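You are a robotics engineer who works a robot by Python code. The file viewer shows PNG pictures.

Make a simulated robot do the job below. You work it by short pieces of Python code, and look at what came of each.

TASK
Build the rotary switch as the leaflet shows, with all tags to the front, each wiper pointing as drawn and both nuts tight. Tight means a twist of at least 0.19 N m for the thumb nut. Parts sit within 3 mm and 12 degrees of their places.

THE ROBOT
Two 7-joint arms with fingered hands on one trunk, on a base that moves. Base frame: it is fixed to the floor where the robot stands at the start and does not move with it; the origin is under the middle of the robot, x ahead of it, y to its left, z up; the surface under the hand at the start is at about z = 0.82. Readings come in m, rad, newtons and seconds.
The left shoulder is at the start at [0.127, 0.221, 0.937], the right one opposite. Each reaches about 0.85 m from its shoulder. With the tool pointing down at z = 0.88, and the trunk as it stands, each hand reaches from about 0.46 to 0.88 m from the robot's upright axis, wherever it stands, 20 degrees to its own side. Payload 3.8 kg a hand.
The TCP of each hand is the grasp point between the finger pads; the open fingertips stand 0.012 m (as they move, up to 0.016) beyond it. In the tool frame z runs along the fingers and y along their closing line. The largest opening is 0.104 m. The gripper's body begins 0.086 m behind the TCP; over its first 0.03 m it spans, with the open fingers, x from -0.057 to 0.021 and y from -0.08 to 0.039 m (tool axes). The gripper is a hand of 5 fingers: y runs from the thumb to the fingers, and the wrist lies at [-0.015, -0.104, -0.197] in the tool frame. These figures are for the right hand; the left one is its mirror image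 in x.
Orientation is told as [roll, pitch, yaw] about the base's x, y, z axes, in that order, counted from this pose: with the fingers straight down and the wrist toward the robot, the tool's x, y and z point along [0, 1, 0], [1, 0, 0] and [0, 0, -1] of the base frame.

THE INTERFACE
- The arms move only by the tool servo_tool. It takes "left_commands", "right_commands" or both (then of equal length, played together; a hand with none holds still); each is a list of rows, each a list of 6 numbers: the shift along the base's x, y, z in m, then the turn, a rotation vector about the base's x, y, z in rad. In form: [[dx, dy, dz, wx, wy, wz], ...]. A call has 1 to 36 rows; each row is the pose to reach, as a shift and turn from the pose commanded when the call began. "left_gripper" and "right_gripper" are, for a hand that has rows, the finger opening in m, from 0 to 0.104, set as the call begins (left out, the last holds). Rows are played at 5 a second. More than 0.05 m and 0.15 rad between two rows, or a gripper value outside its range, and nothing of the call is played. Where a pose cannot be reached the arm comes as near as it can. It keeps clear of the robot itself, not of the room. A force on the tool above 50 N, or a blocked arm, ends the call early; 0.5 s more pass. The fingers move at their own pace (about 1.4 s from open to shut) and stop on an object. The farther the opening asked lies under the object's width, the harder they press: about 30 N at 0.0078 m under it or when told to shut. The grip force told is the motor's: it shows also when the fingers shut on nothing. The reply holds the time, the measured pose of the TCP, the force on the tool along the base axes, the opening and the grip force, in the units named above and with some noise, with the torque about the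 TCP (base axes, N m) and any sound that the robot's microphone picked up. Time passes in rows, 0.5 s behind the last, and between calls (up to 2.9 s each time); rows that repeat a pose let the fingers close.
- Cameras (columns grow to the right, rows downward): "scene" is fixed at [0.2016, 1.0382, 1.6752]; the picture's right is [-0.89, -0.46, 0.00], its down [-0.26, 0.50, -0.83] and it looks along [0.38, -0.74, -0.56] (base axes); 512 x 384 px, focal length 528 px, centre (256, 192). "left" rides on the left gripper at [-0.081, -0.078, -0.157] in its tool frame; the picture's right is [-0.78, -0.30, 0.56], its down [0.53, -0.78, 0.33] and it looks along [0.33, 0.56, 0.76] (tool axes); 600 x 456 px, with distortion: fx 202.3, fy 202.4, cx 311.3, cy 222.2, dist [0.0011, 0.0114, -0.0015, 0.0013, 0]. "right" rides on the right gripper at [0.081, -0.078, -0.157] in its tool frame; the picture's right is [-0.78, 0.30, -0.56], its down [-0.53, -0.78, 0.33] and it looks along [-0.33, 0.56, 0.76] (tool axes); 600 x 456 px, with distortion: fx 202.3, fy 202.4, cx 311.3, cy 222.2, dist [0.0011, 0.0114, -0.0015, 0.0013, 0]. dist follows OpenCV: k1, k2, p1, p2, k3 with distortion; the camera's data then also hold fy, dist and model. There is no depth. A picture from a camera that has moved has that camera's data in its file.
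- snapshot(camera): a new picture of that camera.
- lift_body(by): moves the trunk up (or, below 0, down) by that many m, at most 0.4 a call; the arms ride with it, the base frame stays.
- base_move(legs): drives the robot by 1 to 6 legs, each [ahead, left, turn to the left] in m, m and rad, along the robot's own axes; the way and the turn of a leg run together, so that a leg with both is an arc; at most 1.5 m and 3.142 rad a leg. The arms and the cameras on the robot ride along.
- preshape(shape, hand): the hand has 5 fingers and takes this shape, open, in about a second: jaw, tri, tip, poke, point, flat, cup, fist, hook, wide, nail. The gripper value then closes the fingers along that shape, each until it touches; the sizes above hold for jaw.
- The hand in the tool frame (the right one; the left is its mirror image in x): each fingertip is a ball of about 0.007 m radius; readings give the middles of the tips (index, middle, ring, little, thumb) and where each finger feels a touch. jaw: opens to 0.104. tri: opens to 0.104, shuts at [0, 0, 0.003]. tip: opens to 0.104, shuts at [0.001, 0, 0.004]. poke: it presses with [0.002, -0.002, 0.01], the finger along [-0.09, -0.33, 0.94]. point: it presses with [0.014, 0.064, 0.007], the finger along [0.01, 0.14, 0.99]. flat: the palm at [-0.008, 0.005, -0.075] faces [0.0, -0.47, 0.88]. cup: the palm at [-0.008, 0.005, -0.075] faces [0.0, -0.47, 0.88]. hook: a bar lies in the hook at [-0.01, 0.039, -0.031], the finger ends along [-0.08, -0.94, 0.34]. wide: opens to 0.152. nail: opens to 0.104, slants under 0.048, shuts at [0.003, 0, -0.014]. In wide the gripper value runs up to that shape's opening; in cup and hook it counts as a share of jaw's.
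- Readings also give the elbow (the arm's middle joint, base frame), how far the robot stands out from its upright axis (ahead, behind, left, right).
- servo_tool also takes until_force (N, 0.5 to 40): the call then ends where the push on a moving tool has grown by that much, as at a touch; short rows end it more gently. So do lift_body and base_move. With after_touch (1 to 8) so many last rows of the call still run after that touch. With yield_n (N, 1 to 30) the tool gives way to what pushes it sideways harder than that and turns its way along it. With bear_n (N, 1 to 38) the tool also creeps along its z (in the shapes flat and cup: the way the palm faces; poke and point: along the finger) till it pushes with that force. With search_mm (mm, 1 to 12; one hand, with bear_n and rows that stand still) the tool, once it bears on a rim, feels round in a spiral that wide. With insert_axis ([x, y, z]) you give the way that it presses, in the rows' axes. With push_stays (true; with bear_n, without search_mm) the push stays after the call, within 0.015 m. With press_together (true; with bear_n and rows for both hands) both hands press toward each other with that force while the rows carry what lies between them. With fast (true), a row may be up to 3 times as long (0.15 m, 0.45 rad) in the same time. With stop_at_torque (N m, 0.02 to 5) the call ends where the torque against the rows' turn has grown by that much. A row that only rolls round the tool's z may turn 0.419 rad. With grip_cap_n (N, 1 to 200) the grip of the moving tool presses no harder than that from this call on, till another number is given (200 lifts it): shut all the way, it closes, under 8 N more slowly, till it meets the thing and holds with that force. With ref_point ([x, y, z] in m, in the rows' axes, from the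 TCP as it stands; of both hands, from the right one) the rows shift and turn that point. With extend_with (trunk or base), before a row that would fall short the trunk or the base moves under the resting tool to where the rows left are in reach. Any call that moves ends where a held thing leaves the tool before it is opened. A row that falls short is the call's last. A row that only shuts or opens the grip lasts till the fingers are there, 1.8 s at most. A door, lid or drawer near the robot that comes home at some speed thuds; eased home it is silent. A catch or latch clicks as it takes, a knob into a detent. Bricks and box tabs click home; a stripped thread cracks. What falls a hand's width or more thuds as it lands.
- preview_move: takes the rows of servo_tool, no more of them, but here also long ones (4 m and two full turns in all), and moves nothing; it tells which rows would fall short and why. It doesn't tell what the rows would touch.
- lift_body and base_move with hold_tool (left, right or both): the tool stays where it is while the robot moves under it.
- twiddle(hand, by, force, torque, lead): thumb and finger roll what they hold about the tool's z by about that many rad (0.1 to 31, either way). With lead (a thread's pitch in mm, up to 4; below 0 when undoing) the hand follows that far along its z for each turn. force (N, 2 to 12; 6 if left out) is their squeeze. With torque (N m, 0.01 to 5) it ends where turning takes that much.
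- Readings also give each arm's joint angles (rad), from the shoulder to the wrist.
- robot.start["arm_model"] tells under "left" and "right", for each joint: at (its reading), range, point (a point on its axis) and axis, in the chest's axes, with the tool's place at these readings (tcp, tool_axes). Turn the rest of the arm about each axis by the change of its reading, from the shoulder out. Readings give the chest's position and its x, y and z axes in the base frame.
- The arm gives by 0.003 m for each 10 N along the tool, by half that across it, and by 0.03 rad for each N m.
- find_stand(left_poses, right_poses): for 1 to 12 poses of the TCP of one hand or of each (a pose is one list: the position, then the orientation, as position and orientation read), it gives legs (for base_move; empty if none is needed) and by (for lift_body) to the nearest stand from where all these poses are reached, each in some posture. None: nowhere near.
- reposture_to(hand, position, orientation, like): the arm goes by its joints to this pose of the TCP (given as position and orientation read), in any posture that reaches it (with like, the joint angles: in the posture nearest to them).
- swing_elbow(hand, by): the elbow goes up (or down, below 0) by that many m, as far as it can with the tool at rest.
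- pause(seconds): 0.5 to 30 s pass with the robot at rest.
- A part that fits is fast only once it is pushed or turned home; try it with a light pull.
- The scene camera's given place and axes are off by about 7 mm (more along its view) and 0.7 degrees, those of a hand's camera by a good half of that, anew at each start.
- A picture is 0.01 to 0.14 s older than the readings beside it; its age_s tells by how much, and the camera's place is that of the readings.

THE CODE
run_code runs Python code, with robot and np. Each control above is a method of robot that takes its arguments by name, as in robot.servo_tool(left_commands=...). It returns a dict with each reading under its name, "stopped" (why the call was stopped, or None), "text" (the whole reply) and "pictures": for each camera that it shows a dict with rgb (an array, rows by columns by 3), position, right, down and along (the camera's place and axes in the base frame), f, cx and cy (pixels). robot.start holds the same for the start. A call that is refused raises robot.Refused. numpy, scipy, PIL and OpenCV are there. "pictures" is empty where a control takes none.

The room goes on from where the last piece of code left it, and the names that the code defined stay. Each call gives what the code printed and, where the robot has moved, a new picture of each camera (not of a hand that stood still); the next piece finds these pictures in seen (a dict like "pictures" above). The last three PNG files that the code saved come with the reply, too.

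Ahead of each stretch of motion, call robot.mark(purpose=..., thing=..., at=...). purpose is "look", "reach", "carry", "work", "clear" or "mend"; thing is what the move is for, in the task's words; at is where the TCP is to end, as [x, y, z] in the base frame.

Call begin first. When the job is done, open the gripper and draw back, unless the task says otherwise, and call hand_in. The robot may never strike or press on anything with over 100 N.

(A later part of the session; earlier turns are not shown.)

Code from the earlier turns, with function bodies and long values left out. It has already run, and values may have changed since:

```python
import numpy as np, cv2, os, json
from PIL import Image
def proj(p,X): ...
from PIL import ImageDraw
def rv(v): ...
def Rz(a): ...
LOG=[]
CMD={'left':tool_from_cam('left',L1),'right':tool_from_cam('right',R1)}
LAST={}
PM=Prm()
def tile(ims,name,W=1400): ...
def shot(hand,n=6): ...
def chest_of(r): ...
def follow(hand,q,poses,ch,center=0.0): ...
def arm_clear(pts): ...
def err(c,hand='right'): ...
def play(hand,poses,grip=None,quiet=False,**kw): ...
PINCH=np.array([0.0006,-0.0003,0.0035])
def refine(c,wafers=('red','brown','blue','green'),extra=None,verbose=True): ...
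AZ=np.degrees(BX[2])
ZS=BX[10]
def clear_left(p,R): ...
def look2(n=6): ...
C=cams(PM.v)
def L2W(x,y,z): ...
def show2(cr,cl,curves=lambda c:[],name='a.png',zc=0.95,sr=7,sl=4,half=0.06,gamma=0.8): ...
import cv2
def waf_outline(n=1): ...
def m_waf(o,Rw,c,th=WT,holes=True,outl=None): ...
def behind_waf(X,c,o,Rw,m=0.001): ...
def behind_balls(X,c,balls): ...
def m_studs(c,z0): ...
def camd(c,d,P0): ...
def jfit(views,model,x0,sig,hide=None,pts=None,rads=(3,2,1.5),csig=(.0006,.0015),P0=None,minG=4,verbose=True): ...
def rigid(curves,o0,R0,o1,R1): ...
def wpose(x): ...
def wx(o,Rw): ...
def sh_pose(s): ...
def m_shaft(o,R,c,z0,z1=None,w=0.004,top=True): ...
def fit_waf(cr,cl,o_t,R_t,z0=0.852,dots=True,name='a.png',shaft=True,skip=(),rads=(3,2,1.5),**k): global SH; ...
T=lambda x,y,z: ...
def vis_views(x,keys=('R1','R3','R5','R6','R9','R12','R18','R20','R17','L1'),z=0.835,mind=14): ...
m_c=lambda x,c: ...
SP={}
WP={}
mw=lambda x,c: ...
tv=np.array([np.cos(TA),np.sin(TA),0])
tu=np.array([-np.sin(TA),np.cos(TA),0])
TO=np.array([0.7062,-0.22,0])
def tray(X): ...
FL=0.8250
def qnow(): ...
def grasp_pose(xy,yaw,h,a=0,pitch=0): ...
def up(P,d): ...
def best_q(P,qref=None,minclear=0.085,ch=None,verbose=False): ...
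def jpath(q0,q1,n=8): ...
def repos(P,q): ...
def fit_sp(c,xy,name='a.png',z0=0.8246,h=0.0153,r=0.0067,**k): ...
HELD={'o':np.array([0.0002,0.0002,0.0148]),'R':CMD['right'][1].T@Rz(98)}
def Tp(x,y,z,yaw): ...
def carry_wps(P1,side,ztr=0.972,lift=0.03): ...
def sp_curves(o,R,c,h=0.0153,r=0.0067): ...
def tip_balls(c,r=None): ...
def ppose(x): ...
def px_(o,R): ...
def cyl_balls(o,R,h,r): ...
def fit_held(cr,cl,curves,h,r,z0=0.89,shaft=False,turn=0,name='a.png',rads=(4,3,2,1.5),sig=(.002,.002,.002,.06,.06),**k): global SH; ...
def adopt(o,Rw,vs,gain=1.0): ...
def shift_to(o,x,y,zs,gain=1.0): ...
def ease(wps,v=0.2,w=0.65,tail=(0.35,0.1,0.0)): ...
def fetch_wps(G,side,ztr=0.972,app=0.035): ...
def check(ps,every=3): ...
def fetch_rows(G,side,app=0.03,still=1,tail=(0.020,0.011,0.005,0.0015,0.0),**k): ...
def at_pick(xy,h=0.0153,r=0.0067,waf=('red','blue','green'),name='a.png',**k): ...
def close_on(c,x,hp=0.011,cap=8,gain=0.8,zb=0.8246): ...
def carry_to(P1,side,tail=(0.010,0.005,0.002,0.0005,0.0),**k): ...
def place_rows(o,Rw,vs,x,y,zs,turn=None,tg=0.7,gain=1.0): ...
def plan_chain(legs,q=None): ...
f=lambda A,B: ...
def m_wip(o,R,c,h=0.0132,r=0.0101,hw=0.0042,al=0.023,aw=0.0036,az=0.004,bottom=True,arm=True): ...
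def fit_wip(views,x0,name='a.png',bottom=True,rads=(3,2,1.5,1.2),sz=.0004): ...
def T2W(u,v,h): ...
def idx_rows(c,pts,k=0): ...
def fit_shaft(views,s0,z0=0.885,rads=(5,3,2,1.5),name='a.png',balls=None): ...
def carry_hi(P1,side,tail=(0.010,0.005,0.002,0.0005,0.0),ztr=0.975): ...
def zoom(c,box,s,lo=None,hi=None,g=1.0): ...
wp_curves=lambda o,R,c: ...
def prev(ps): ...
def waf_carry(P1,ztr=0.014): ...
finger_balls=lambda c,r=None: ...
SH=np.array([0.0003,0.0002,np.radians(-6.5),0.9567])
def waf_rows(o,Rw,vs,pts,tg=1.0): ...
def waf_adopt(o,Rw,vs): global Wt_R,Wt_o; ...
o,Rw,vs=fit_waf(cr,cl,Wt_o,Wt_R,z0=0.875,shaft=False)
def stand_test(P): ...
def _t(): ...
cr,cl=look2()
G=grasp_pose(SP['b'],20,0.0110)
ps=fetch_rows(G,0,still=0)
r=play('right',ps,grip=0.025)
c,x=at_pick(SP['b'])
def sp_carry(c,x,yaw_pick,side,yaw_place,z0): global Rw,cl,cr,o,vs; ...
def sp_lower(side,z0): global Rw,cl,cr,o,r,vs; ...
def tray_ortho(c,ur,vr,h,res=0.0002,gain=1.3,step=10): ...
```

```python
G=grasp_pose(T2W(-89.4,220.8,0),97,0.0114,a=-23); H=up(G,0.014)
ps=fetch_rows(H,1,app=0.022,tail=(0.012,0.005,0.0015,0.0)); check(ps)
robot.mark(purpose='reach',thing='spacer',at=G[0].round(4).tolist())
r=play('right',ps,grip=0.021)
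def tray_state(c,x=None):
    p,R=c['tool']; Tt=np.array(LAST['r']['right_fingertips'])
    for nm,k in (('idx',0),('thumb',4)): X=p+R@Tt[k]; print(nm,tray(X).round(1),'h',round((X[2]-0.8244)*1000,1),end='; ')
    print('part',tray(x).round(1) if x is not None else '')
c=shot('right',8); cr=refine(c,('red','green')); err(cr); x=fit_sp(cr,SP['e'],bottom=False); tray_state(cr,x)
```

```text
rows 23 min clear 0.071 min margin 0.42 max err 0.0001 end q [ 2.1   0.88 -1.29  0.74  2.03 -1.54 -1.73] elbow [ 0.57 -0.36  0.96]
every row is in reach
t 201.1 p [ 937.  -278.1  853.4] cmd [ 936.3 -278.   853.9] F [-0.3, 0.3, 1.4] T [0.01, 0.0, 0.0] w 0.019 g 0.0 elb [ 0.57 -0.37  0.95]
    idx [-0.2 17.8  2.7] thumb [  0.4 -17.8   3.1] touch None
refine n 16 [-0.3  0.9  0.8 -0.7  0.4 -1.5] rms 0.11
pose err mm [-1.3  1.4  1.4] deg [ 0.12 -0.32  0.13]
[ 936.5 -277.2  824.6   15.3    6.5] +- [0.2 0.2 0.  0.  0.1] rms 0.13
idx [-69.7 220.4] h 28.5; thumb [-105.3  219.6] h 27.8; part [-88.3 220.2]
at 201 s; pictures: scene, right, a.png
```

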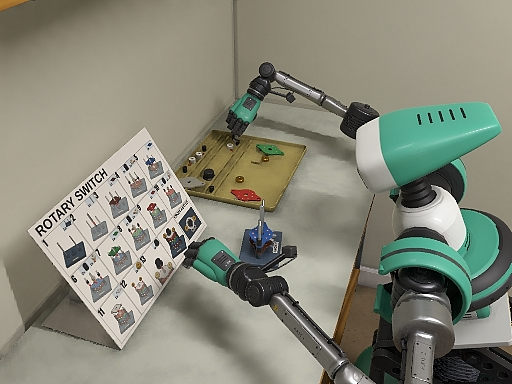

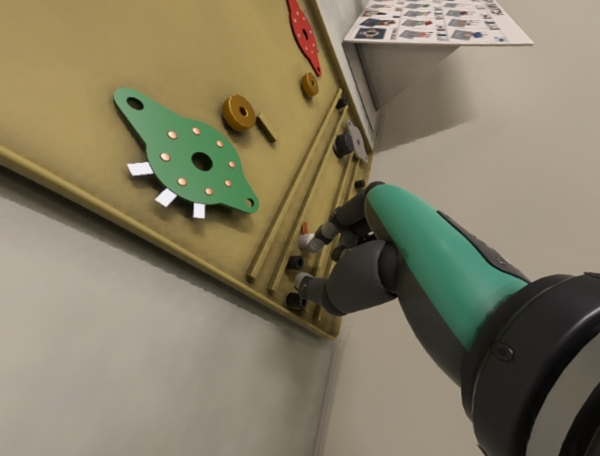

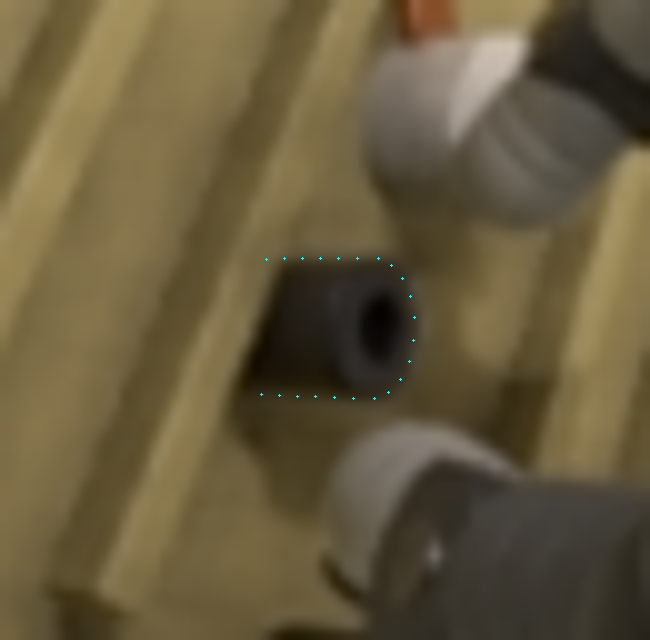

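```python
ps=idx_rows(cr,[(-71.0,221.0,24),(-71.4,221.2,18),(-71.4,221.2,14),(-71.4,221.2,12.3),(-71.4,221.2,12.0)])
r=play('right',ps,until_force=2.5)
c=shot('right',8); cr=refine(c,('red','green')); err(cr); x=fit_sp(cr,SP['e'],bottom=False); tray_state(cr,x)
```

```text
t 202.6 p [ 936.2 -279.7  835.6] cmd [ 937.3 -279.6  837.4] F [-0.6, -1.0, 1.9] T [0.0, 0.04, 0.0] w 0.019 g 0.2 elb [ 0.57 -0.37  0.95]
    idx [ 0.  16.5  4.2] thumb [  0.4 -17.8   3.1] touch [[0.0031, 0.0193, 0.0136], None, None, None, [0.0038, -0.0218, 0.0106]]
refine n 14 [-0.3  0.8 -0.3 -1.  -0.2 -0.7] rms 0.09
pose err mm [-1.6  1.1  1. ] deg [ 0.14 -0.39  0.14]
[ 936.8 -277.   824.6   15.3    6.5] +- [0.3 0.2 0.  0.  0.1] rms 0.16
idx [-73.  221.3] h 10.1; thumb [-107.3  220. ] h 10.9; part [-88.1 220.6]
at 203 s; pictures: scene, right, a.png
```

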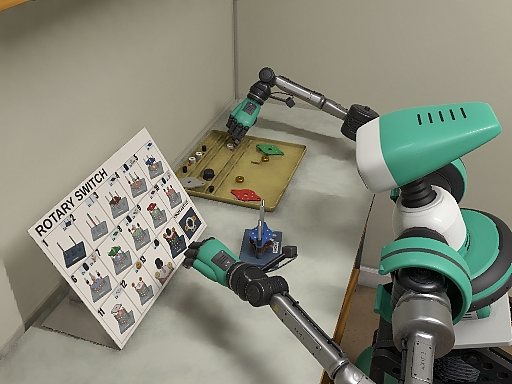

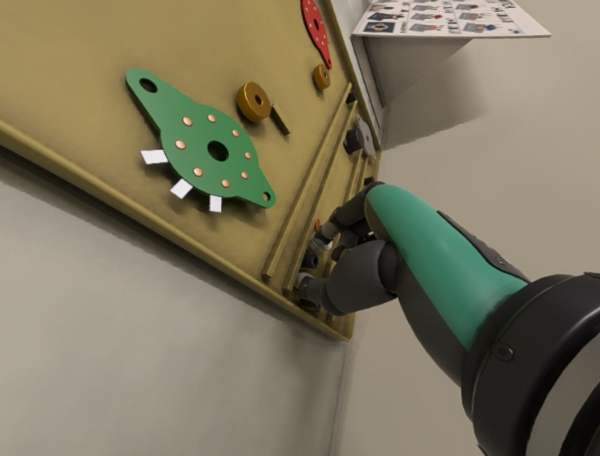

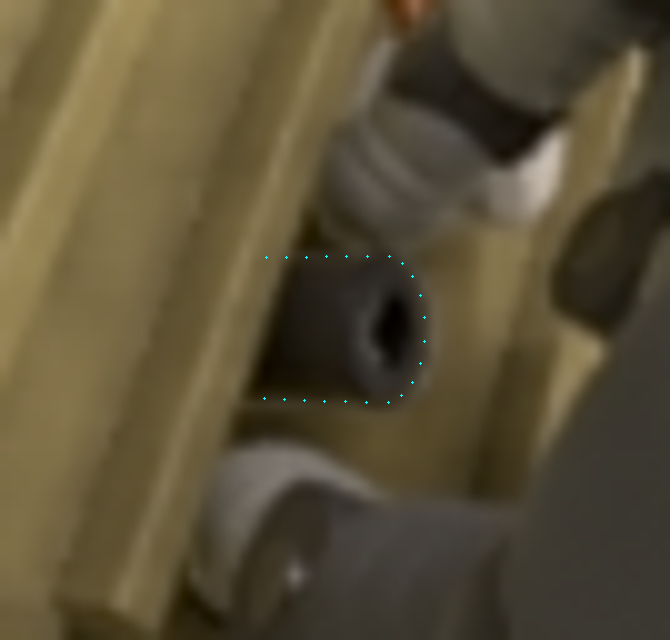

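```python
def close_on(c,x,hp=0.011,cap=8,gain=0.8,zb=0.8246,dz=0.0):
    p,R=c['tool']; X=np.array([x[0],x[1],zb+hp]); d=(X-(p+R@PINCH))*[1,1,0]*gain
    if np.linalg.norm(d)<0.0006: d*=0
    P=(CMD['right'][0]+d+[0,0,dz],CMD['right'][1]); r=play('right',[P,P] if d.any() or dz else [P],grip=0.0,grip_cap_n=cap)
    t=r['right_touch']; ok=t is not None and t[0] is not None and t[4] is not None
    HELD['o']=R.T@(np.array([x[0],x[1],zb])-(p+d/gain+[0,0,dz])); return r,ok
def sp_carry(c,x,yaw_pick,side,yaw_place,z0,dz=0.0):
    global cr,cl,o,Rw,vs,ps
    r,ok=close_on(c,x,dz=dz); HELD['R']=CMD['right'][1].T@Rz(yaw_pick); print(ok,HELD['o'].round(4))
    if not ok: return
    P1=Tp(0,40*side,ZS+0.004,yaw_place); ps=carry_to(P1,side); t=prev(ps+[up(ps[-1],-0.017)])
    o_=follow('right',qnow(),ps,chest_of(LOG[-1])); cl_=min(arm_clear(k[2]) for k in o_); print(t,'clear',round(cl_,3),len(ps))
    if 'every row' not in t or cl_<0.04: return
    robot.mark(purpose='carry',thing='spacer',at=P1[0].round(4).tolist())
    r=play('right',ps); cr,cl=look2(); o,Rw,vs=fit_held(cr,cl,sp_curves,0.0153,0.0067,z0=z0)
sp_carry(cr,x,97,-1,72,0.89,dz=0.0012)
```

```text
t 203.4 p [ 936.8 -279.1  837.1] cmd [ 937.5 -278.2  838.6] F [0.5, -0.4, 0.1] T [0.04, 0.0, 0.03] w 0.0066 g 8.2 elb [ 0.57 -0.37  0.95]
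    idx [1.  9.7 3.7] thumb [  0.  -12.6   3. ] touch [[0.0021, 0.006, 0.0047], None, None, None, [0.0009, -0.0083, 0.0031]]
True [ 0.0052 -0.0003  0.0141]
every row is in reach clear 0.07 21
t 208.2 p [649.3 113.7 963.4] cmd [649.4 114.7 964.1] F [0.2, 0.4, -0.1] T [0.03, -0.03, -0.02] w 0.0069 g 7.9 elb [ 0.57 -0.29  1.07]
    idx [1.  9.7 3.7] thumb [  1.3 -13.    3.5] touch [[0.0017, 0.0057, 0.0039], None, None, None, [0.001, -0.0073, 0.0035]]
refine n 10 [ 0.3  0.  -0.4 -0.6  0.6 -0.7] rms 0.09
refine n 29 [ 1.1 -0.6  0.9  0.2 -0.2 -1.3] rms 0.07
part mm [ -1.5 -38.7 949.6] tilt/turn deg [-3.7  0.2 51.8] 
in tool [ 5.6 -0.7 12.4]
pose err mm [-0.4 -0.3 -0.8] deg [-0.12 -0.38  0.38]
at 208 s; pictures: scene, right, a.png
```

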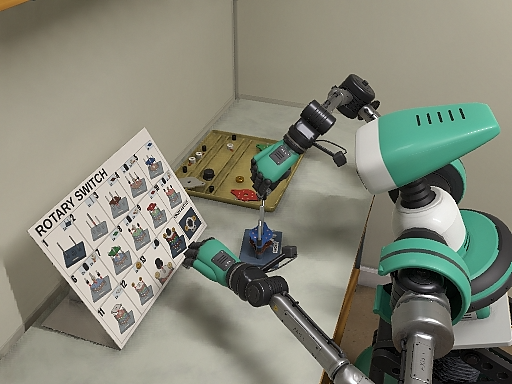

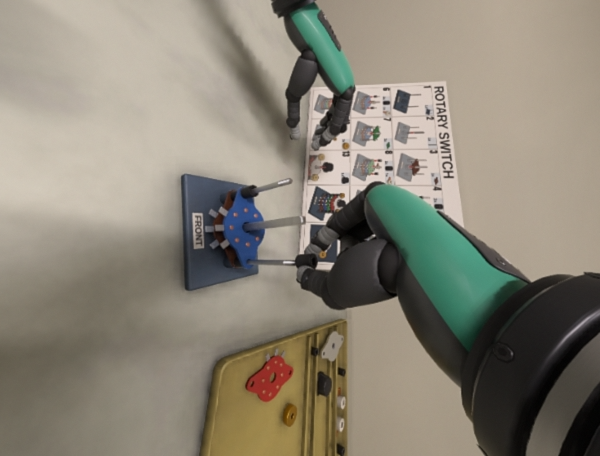

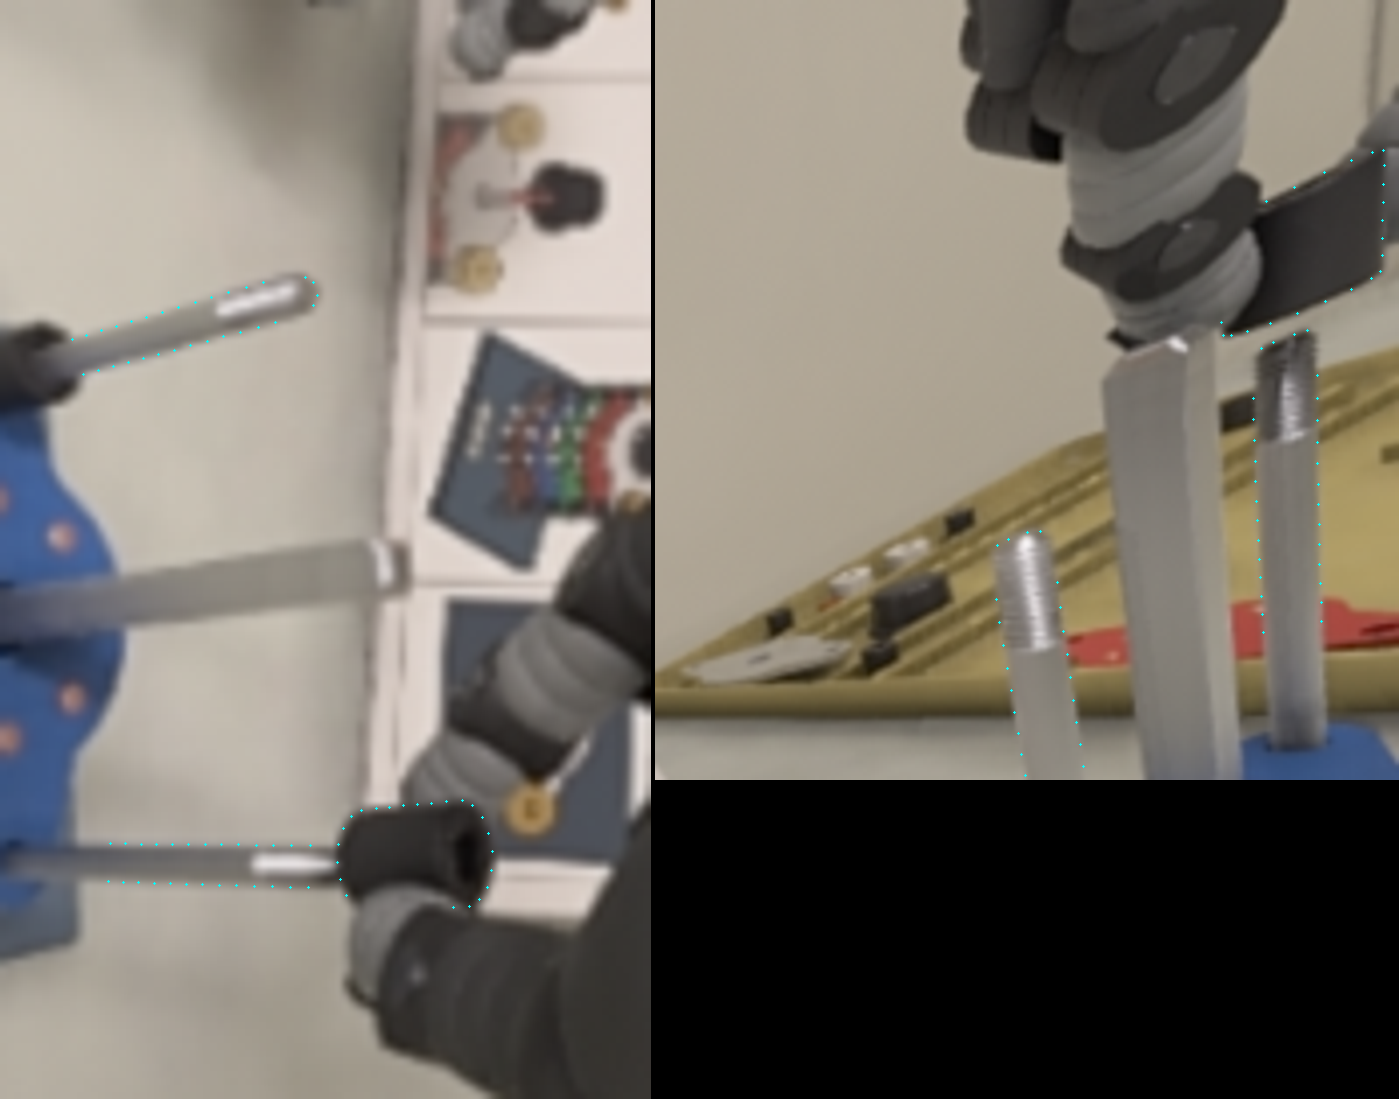

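```python
sp_lower(-1,0.89)
save=CMD['right']; hs=dict(HELD)
for yw_,a in ((62,0),(62,-8),(62,-15)):
    CMD['right']=save
    G=grasp_pose(WP['1'],yw_,0.0105,a=a); l1=fetch_rows(G,-1)
    CMD['right']=G; HELD['o']=G[1].T@(np.r_[WP['1'][:2],FL]-G[0]); HELD['R']=G[1].T@Rz(136)
    P1=Tp(0,0,0.962,AZ+180); l2=carry_to(P1,0)
    print(yw_,a,clear_left(*P1)); plan_chain([l1,l2])
CMD['right']=save; HELD.update(hs)
```

```text
t 209.9 p [651.6 113.2 945.6] cmd [651.4 113.6 947.6] F [-0.9, 0.2, -0.9] T [0.0, 0.02, -0.02] w 0.0068 g 8.0 elb [ 0.58 -0.29  1.06]
    idx [1.  9.7 3.7] thumb [  1.3 -11.4   3.1] touch [[0.0017, 0.0058, 0.0045], None, None, None, [0.0013, -0.0071, 0.0031]]
refine n 12 [ 0.5 -0.4  0.5  1.3 -0.1 -1.1] rms 0.07
refine n 29 [ 1.1 -0.6  0.9  0.2 -0.3 -1.3] rms 0.06
part mm [ -0.3 -40.2 934.2] tilt/turn deg [-2.5 -0.3 51.7] 
in tool [ 5.7 -0.6 12.3]
pose err mm [-0.6 -0.7  0.2] deg [-0.24 -0.45  0.32]
62 0 0.087
rows 22 min clear 0.075 min margin 0.43 max err 0.0001 end q [ 2.13  0.76 -1.37  0.64  1.94 -1.45 -0.99] elbow [ 0.59 -0.33  0.96] wrist [ 0.91 -0.34  1.04]
rows 22 min clear 0.078 min margin 0.39 max err 0.0001 end q [ 2.29  0.27 -1.23  1.32  2.24 -1.59 -0.77] elbow [ 0.61 -0.2   1.02] wrist [0.71 0.08 1.17]
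62 -8 0.091
rows 21 min clear 0.072 min margin 0.43 max err 0.0001 end q [ 2.12  0.9  -1.4   0.94  1.89 -1.3  -0.92] elbow [ 0.57 -0.37  0.96] wrist [ 0.89 -0.33  1.04]
rows 22 min clear 0.077 min margin 0.50 max err 0.0001 end q [ 2.3   0.35 -1.24  1.46  2.2  -1.47 -0.79] elbow [ 0.61 -0.22  1.02] wrist [0.69 0.06 1.17]
62 -15 0.091
rows 21 min clear 0.070 min margin 0.43 max err 0.0001 end q [ 2.12  0.99 -1.43  1.12  1.82 -1.19 -0.88] elbow [ 0.55 -0.39  0.96] wrist [ 0.86 -0.32  1.03]
rows 22 min clear 0.074 min margin 0.60 max err 0.0001 end q [ 2.31  0.42 -1.25  1.58  2.16 -1.37 -0.81] elbow [ 0.61 -0.24  1.02] wrist [0.67 0.05 1.17]
at 210 s; pictures: scene, right, a.png
```

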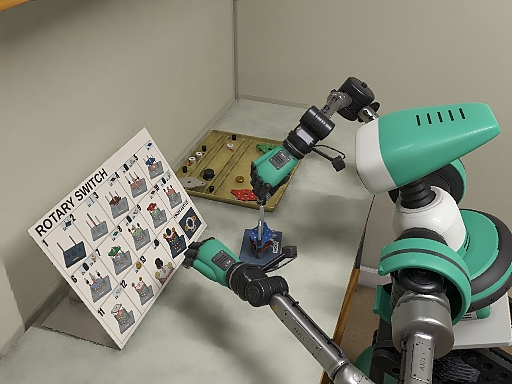

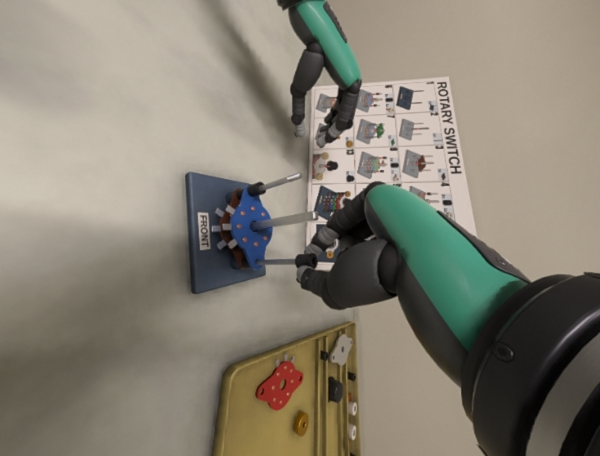

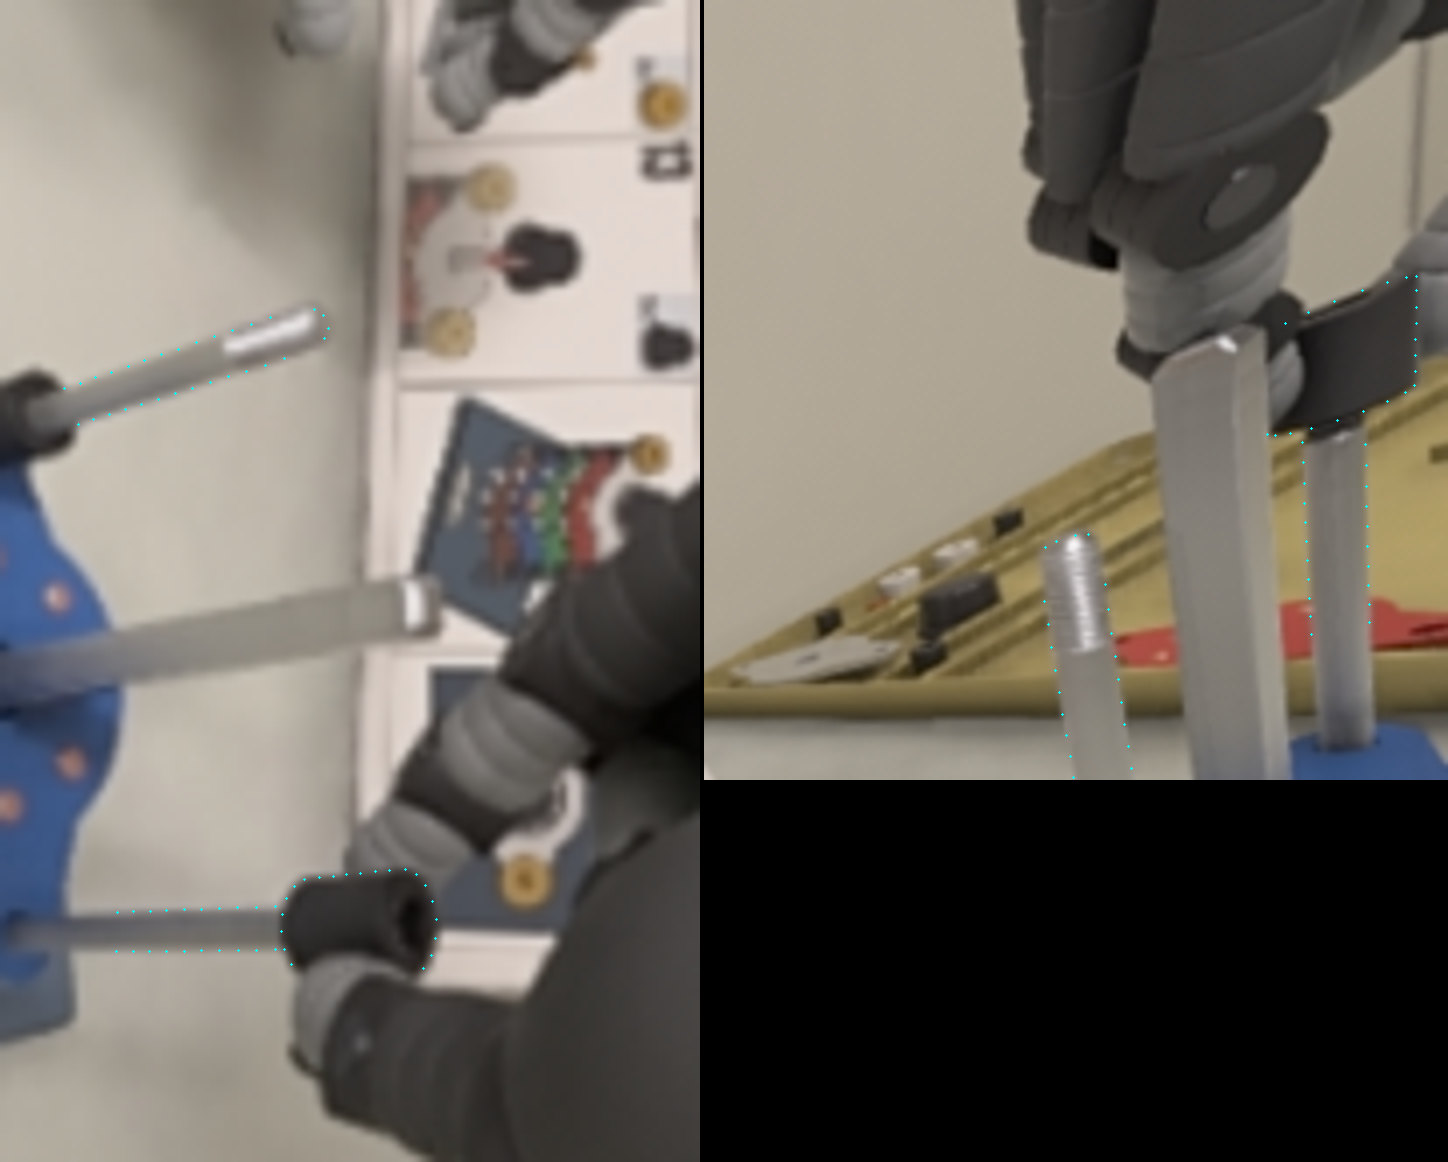

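```python
SH,v_=fit_shaft(vs,SH,z0=0.895,rads=(3,2,1.5),name=None)
G=grasp_pose(WP['1'],66,0.0105,a=-6); ps=fetch_rows(G,-1); check(ps)
robot.mark(purpose='reach',thing='wiper',at=G[0].round(4).tolist())
r=play('right',ps,grip=0.028)
c=shot('right',8); cr=refine(c,('red','green')); err(cr); x=fit_wip([cr],WP['1'],sz=0); tray_state(cr,x)
```

```text
shaft top [-0.6  0.2] turn -3.0 z 0.957
rows 21 min clear 0.074 min margin 0.43 max err 0.0001 end q [ 2.11  0.84 -1.38  0.81  1.93 -1.39 -1.03] elbow [ 0.58 -0.35  0.96]
every row is in reach
t 215.7 p [ 945.1 -243.3  838.3] cmd [ 945.5 -244.4  839. ] F [0.0, 0.2, 0.3] T [0.03, -0.02, -0.04] w 0.0299 g 0.2 elb [ 0.58 -0.35  0.96]
    idx [-0.2 20.9  3.6] thumb [ -0.5 -21.9   2.7] touch None
refine n 8 [-0.1  0.6  0.1 -0.  -0.1 -0.3] rms 0.07
pose err mm [-0.5  1.3  1. ] deg [-0.08 -0.55 -0.09]
wiper [ 945.8 -244.6  824.1] 134.7
idx [-38.3 245. ] h 12.1; thumb [-74.7 222.5] h 12.9; part [-57.3 233.9]
at 216 s; pictures: scene, right, a.png
```

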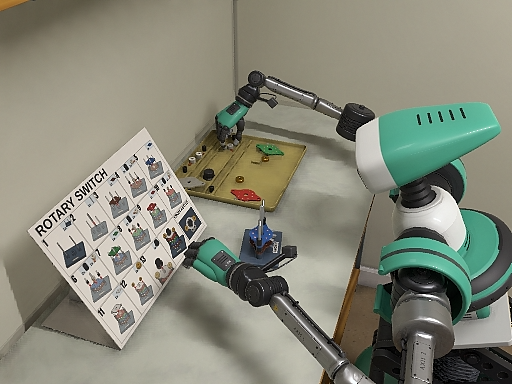

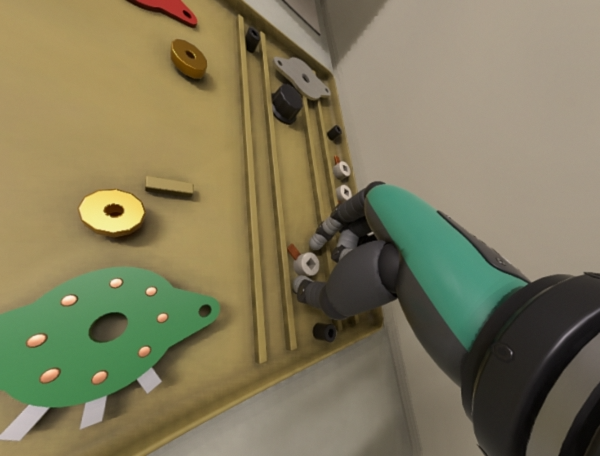

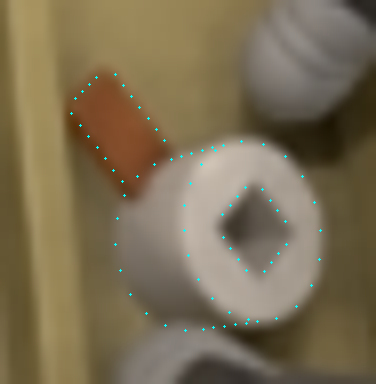

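```python
def wp_carry(c,x,ang_des,z0,dz=0.0,arm=True):
    global cr,cl,o,Rw,vs,ps,wp_curves
    r,ok=close_on(c,x,dz=dz,zb=0.8243); HELD['R']=CMD['right'][1].T@rv([0,0,x[3]]); print(ok,HELD['o'].round(4))
    if not ok: return
    P1=Tp(SH[0]*1000,SH[1]*1000,SH[3]+0.004,ang_des); ps=carry_to(P1,0,ztr=0.975); t=prev(ps+[up(ps[-1],-0.017)])
    o_=follow('right',qnow(),ps,chest_of(LOG[-1])); cl_=min(arm_clear(k[2]) for k in o_); print(t,'clear',round(cl_,3),len(ps),'left',min(clear_left(*k) for k in ps))
    if 'every row' not in t or cl_<0.04: return
    robot.mark(purpose='carry',thing='wiper',at=P1[0].round(4).tolist())
    r=play('right',ps); cr,cl=look2(); wp_curves=lambda o,R,c:m_wip(o,R,c,arm=arm,hw=0.004)
    o,Rw,vs=fit_held(cr,cl,wp_curves,0.0132,0.0101,shaft=True,turn=0.12,z0=z0,minG=2.5)
wp_carry(cr,x,AZ+180-2,0.895,dz=-0.0018)
```

```text
t 216.6 p [ 945.5 -244.9  836.4] cmd [ 946.4 -245.5  837.2] F [-0.7, -0.9, 1.0] T [-0.03, -0.01, -0.03] w 0.0178 g 8.1 elb [ 0.58 -0.35  0.96]
    idx [ 0.  17.3  3.6] thumb [  0.3 -17.1   3.5] touch [[0.0004, 0.0115, 0.0036], None, None, None, [0.0018, -0.011, 0.0046]]
True [ 0.0018 -0.0003  0.0138]
every row is in reach clear 0.076 22 left 0.089
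t 221.2 p [635.6 152.6 973.6] cmd [635.3 152.1 974.9] F [-1.2, -1.0, 0.6] T [-0.03, 0.01, 0.03] w 0.02 g 8.0 elb [ 0.61 -0.21  1.02]
    idx [ 0.6 16.5  3.1] thumb [  0.4 -15.1   1.4] touch [[-0.0004, 0.0122, 0.0028], None, None, None, [0.0011, -0.009, 0.0017]]
refine n 6 [ 0.4 -0.9  0.8  0.1 -0.4 -1.1] rms 0.36
refine n 29 [ 1.2 -0.7  0.8  0.2 -0.2 -1.4] rms 0.07
part mm [ -0.7   2.9 961.7] tilt/turn deg [  0.6   0.9 178.9] shaft top [-0.4  0.8] turn -8.0 z 0.9570
in tool [ 1.2  1.8 13.3]
pose err mm [ 0.4 -0.6  0.1] deg [ 0.44 -0.05  0.03]
at 221 s; pictures: scene, right, a.png
```

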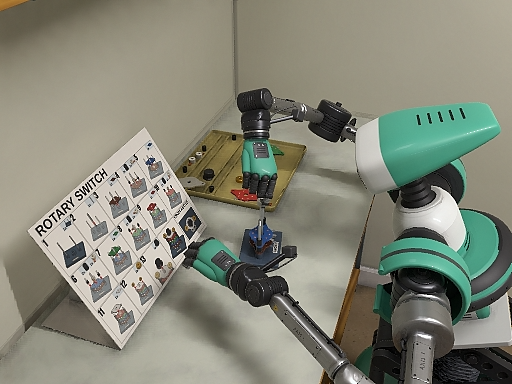

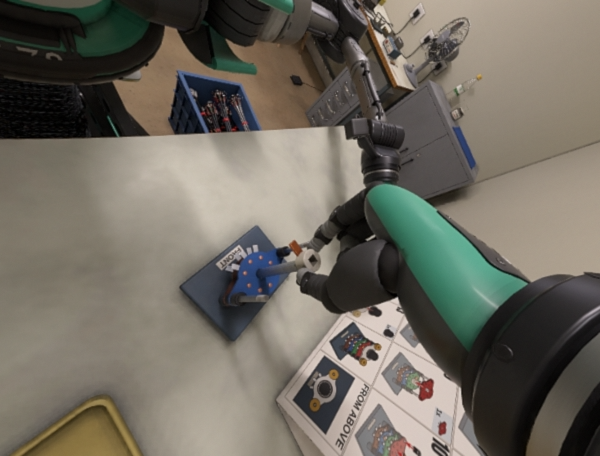

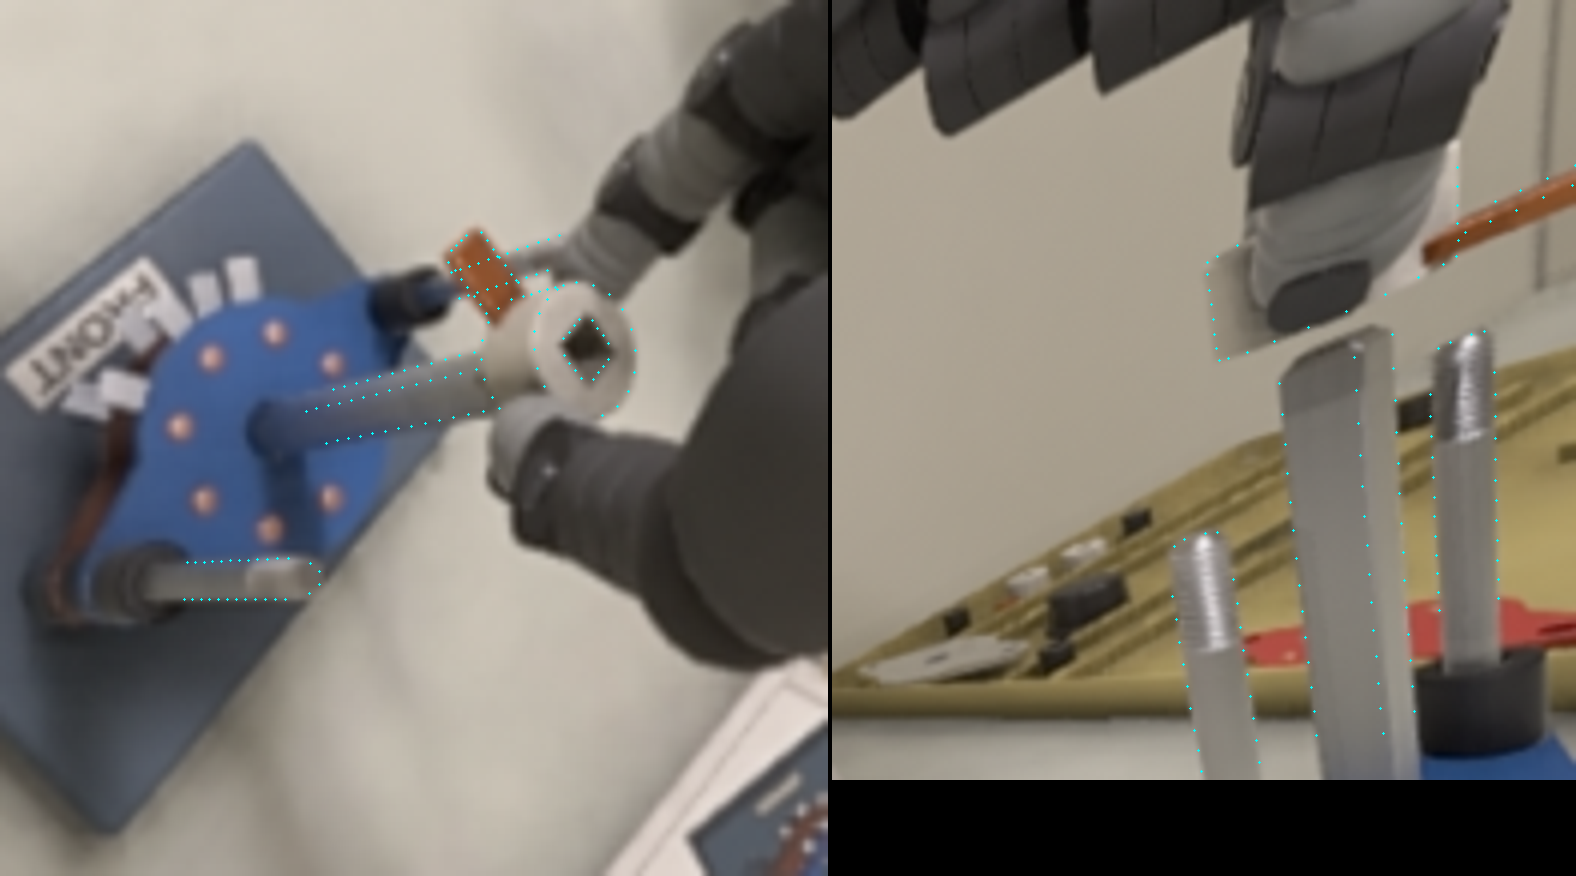

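```python
def wp_lower(z0,turn=None,dxy=(0,0),zs=None,tg=0.8):
    global cr,cl,o,Rw,vs,r,ps
    zt=SH[3]; z=o[2]
    zs=[0.8*z+0.2*zt,0.5*z+0.5*zt,zt+0.001,zt-0.0003,zt-0.002,zt-0.005,zt-0.008,zt-0.012] if zs is None else zs
    ps=place_rows(o,Rw,vs,SH[0]*1000+dxy[0],SH[1]*1000+dxy[1],zs,turn=turn,tg=tg)
    robot.mark(purpose='carry',thing='wiper',at=ps[-1][0].round(4).tolist())
    p,R=vs[0]['tool']; HELD['o']=R.T@(o-p); HELD['R']=R.T@Rw
    r=play('right',ps,until_force=2.0)
    cr,cl=look2(); o,Rw,vs=fit_held(cr,cl,wp_curves,0.0132,0.0101,shaft=True,turn=0.05,z0=z0,rads=(3,2,1.5,1.2),minG=2.5)
SH[:3]=[-0.0005,0.0005,np.radians(-6)]
wp_lower(0.895,turn=-3)
```

```text
t 223.1 p [635.4 150.5 966.8] cmd [636.2 149.9 966.8] F [0.4, 0.1, -0.4] T [0.02, -0.01, -0.01] w 0.021 g 8.0 elb [ 0.61 -0.22  1.02]
    idx [ 0.6 16.5  3.1] thumb [  1.8 -14.9   1.7] touch [[-0.0001, 0.0109, 0.0028], None, None, None, [0.0024, -0.0101, 0.0024]]
    >> stopped in row 7 (right hand): the force on the tool changed by as much as was asked; the commanded pose now lies on the row's line, as far along as the tool got
refine n 7 [ 0.3 -0.3 -0.2 -0.2 -0.  -0.5] rms 0.11
refine n 29 [ 1.2 -0.6  0.8  0.1 -0.1 -1.3] rms 0.07
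part mm [ -1.    0.6 953.6] tilt/turn deg [  0.9   0.5 172.9] shaft top [-1. -0.] turn -7.9 z 0.9570
in tool [ 1.6  1.6 13.1]
pose err mm [ 0.3 -0.3  0. ] deg [0.38 0.02 0.35]
at 223 s; pictures: scene, right, a.png
```

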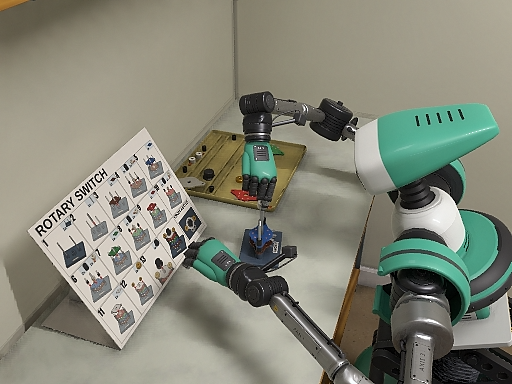

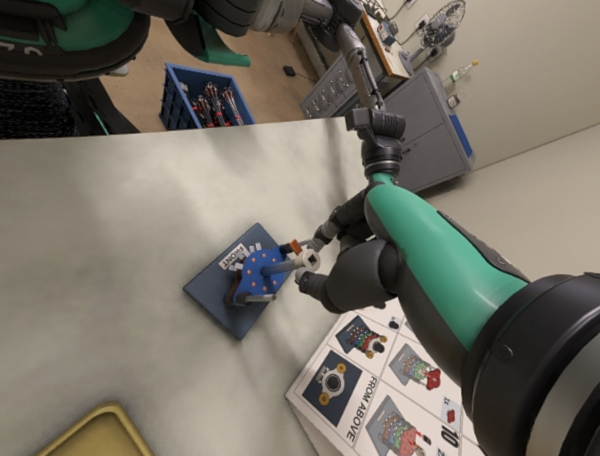

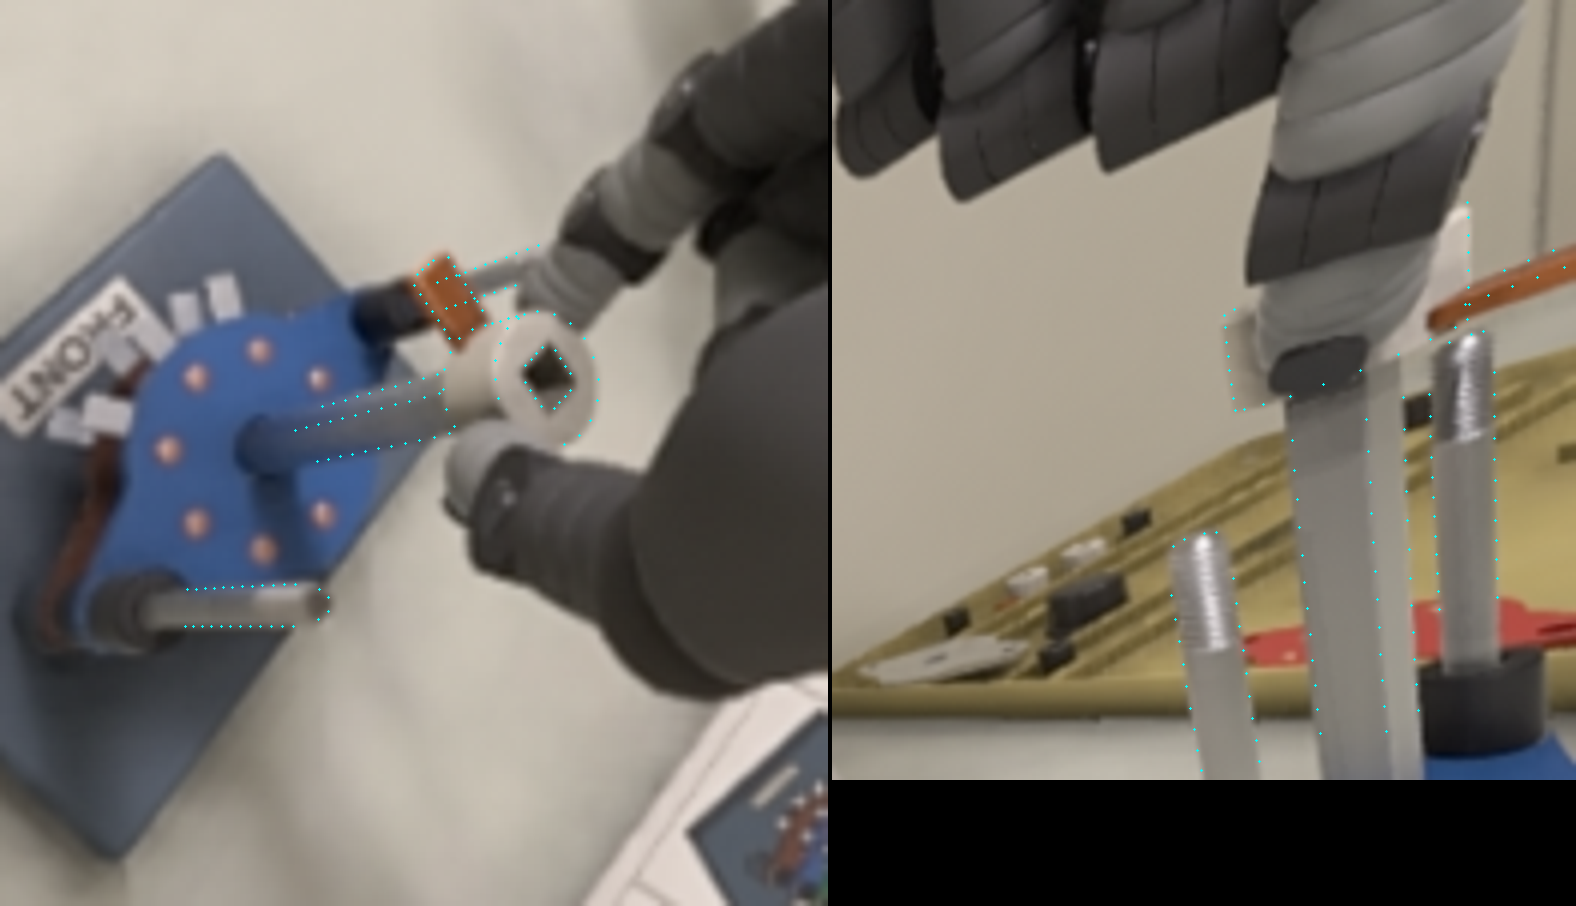

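```python
z=o[2]; wp_lower(0.895,zs=[z-0.0008,z-0.002,z-0.004,z-0.007,z-0.010],dxy=(0,0.2))
```

```text
t 224.5 p [636.6 149.2 957.1] cmd [636.3 149.5 956.8] F [-0.7, 0.6, 0.8] T [0.0, -0.01, -0.03] w 0.021 g 7.5 elb [ 0.61 -0.23  1.02]
    idx [ 0.6 16.5  3.1] thumb [  0.9 -14.8   1.4] touch [[-0.0006, 0.0108, 0.0023], None, None, None, [0.0022, -0.0092, 0.002]]
refine n 7 [ 1.4 -0.6  0.1 -0.1 -0.3 -1.3] rms 0.12
refine n 29 [ 1.1 -0.7  1.   0.3 -0.2 -1.3] rms 0.07
part mm [ -0.3  -0.5 944.7] tilt/turn deg [  1.   -0.1 175.4] shaft top [-0.3 -1.7] turn -8.3 z 0.9570
in tool [ 1.3  1.6 13.4]
pose err mm [ 0.8 -0.8  1.4] deg [ 0.33 -0.09  0.34]
at 224 s; pictures: scene, right, a.png
```

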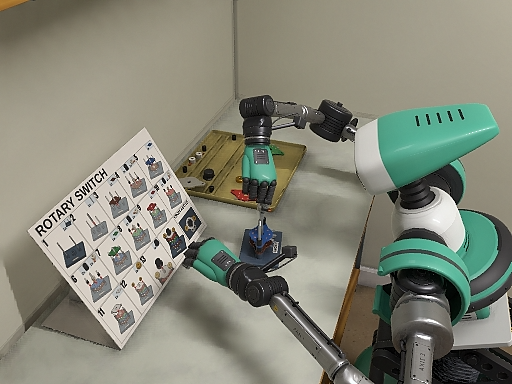

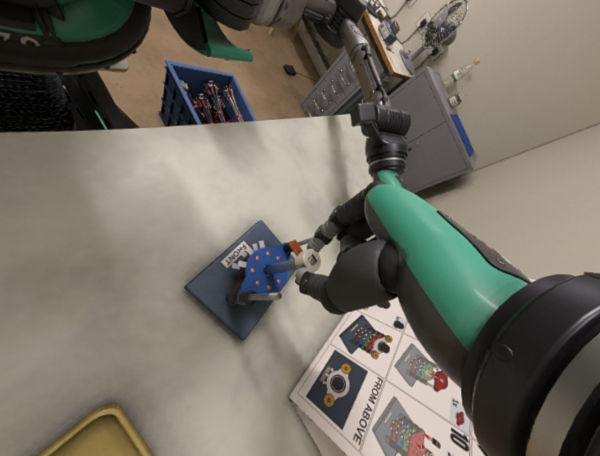

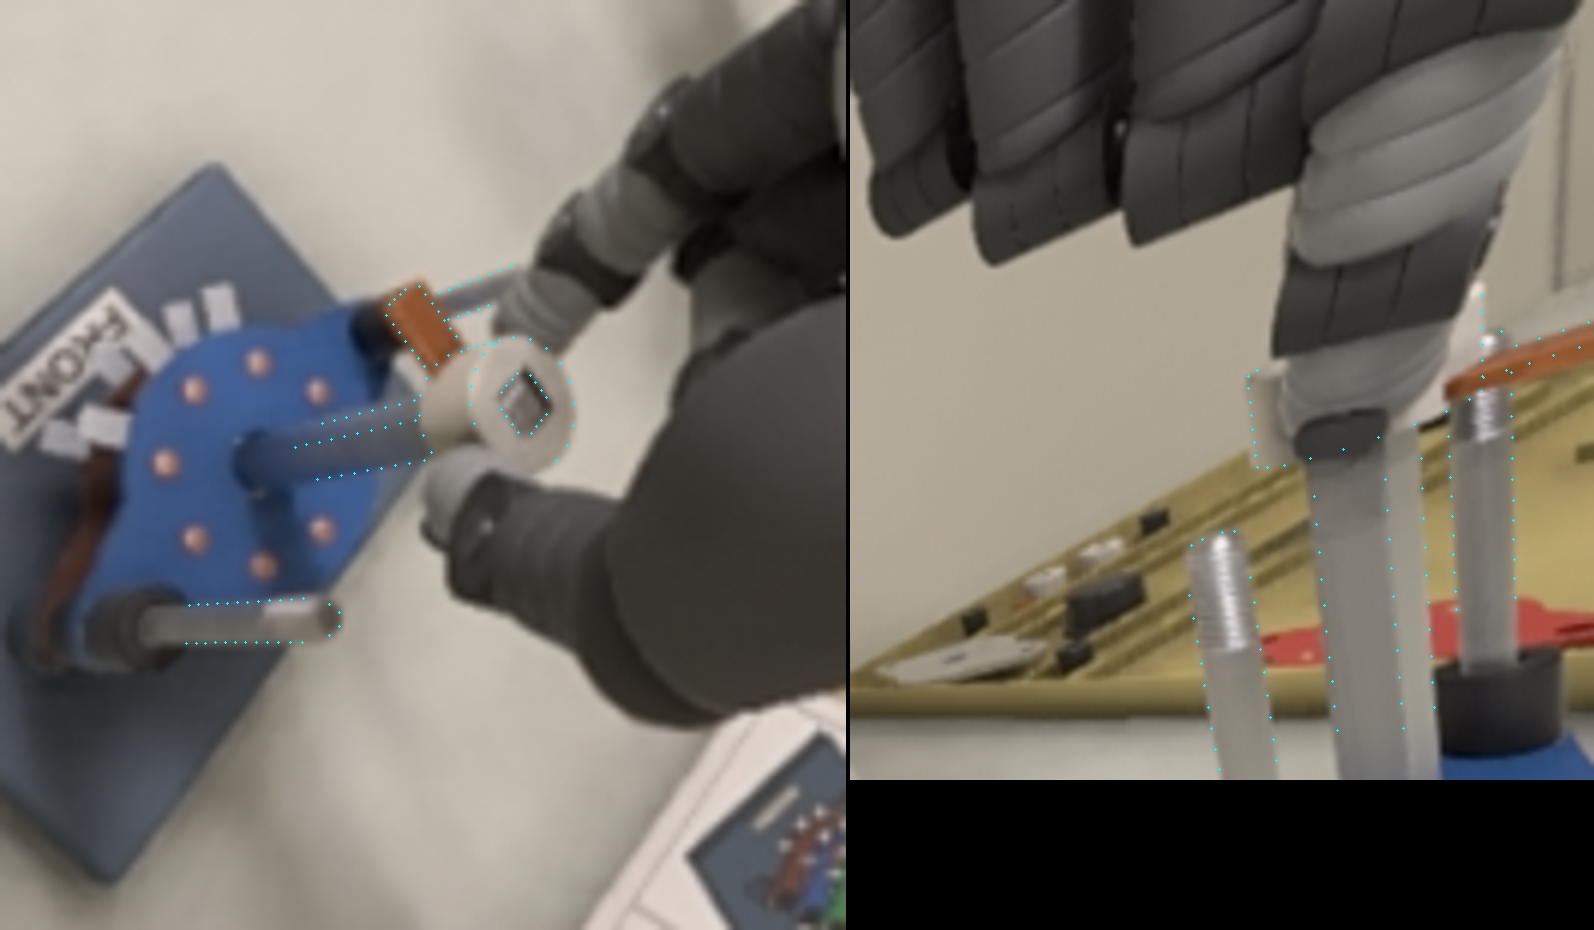

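```python
p,R=CMD['right']; oc=o+(p-vs[0]['tool'][0])
robot.mark(purpose='work',thing='wiper',at=(p-[0,0,0.001]).round(4).tolist())
ps=[(oc+Rz(a)@(p-oc)+[0,0,-d],Rz(a)@R) for a,d in ((4,0.0005),(8,0.001))]
r=play('right',ps)
cr,cl=look2(); o,Rw,vs=fit_held(cr,cl,wp_curves,0.0132,0.0101,shaft=True,turn=0.05,z0=0.895,rads=(3,2,1.5,1.2),minG=2.5)
Gn=PM.v['green']; print(Gn,tray(Gn),np.degrees(Gn[3:]))
tile([tray_ortho(C[k],(-145,5),(40,175),9.5,res=0.00024) for k in ('R20','R22','R3')],'b.png',W=1900)
```

```text
t 225.3 p [637.5 150.  955.7] cmd [636.5 149.6 955.8] F [0.6, 0.7, -0.9] T [-0.02, 0.02, 0.04] w 0.021 g 8.2 elb [ 0.61 -0.21  1.01]
    idx [ 0.6 16.5  3.1] thumb [  0.9 -14.8   1.4] touch [[0.0003, 0.0107, 0.0026], None, None, None, [0.002, -0.0091, 0.0015]]
refine n 5 [ 0.  -1.2 -2.3 -0.9  1.  -0.8] rms 0.12
refine n 29 [ 1.1 -0.4  0.7  0.1 -0.2 -1.3] rms 0.07
part mm [ -0.2   0.6 942.7] tilt/turn deg [   1.1    1.4 -178.6] shaft top [-0.1 -0.6] turn -6.9 z 0.9569
in tool [ 1.8  1.7 13.1]
pose err mm [1.1 0.5 0.2] deg [0.47 0.07 0.07]
[ 0.8219 -0.2827  0.8354  3.2536  0.0024  0.1429] [-77.9739 106.0333] [186.4202   0.1382   8.1866]
at 225 s; pictures: scene, right, a.png, b.png
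```

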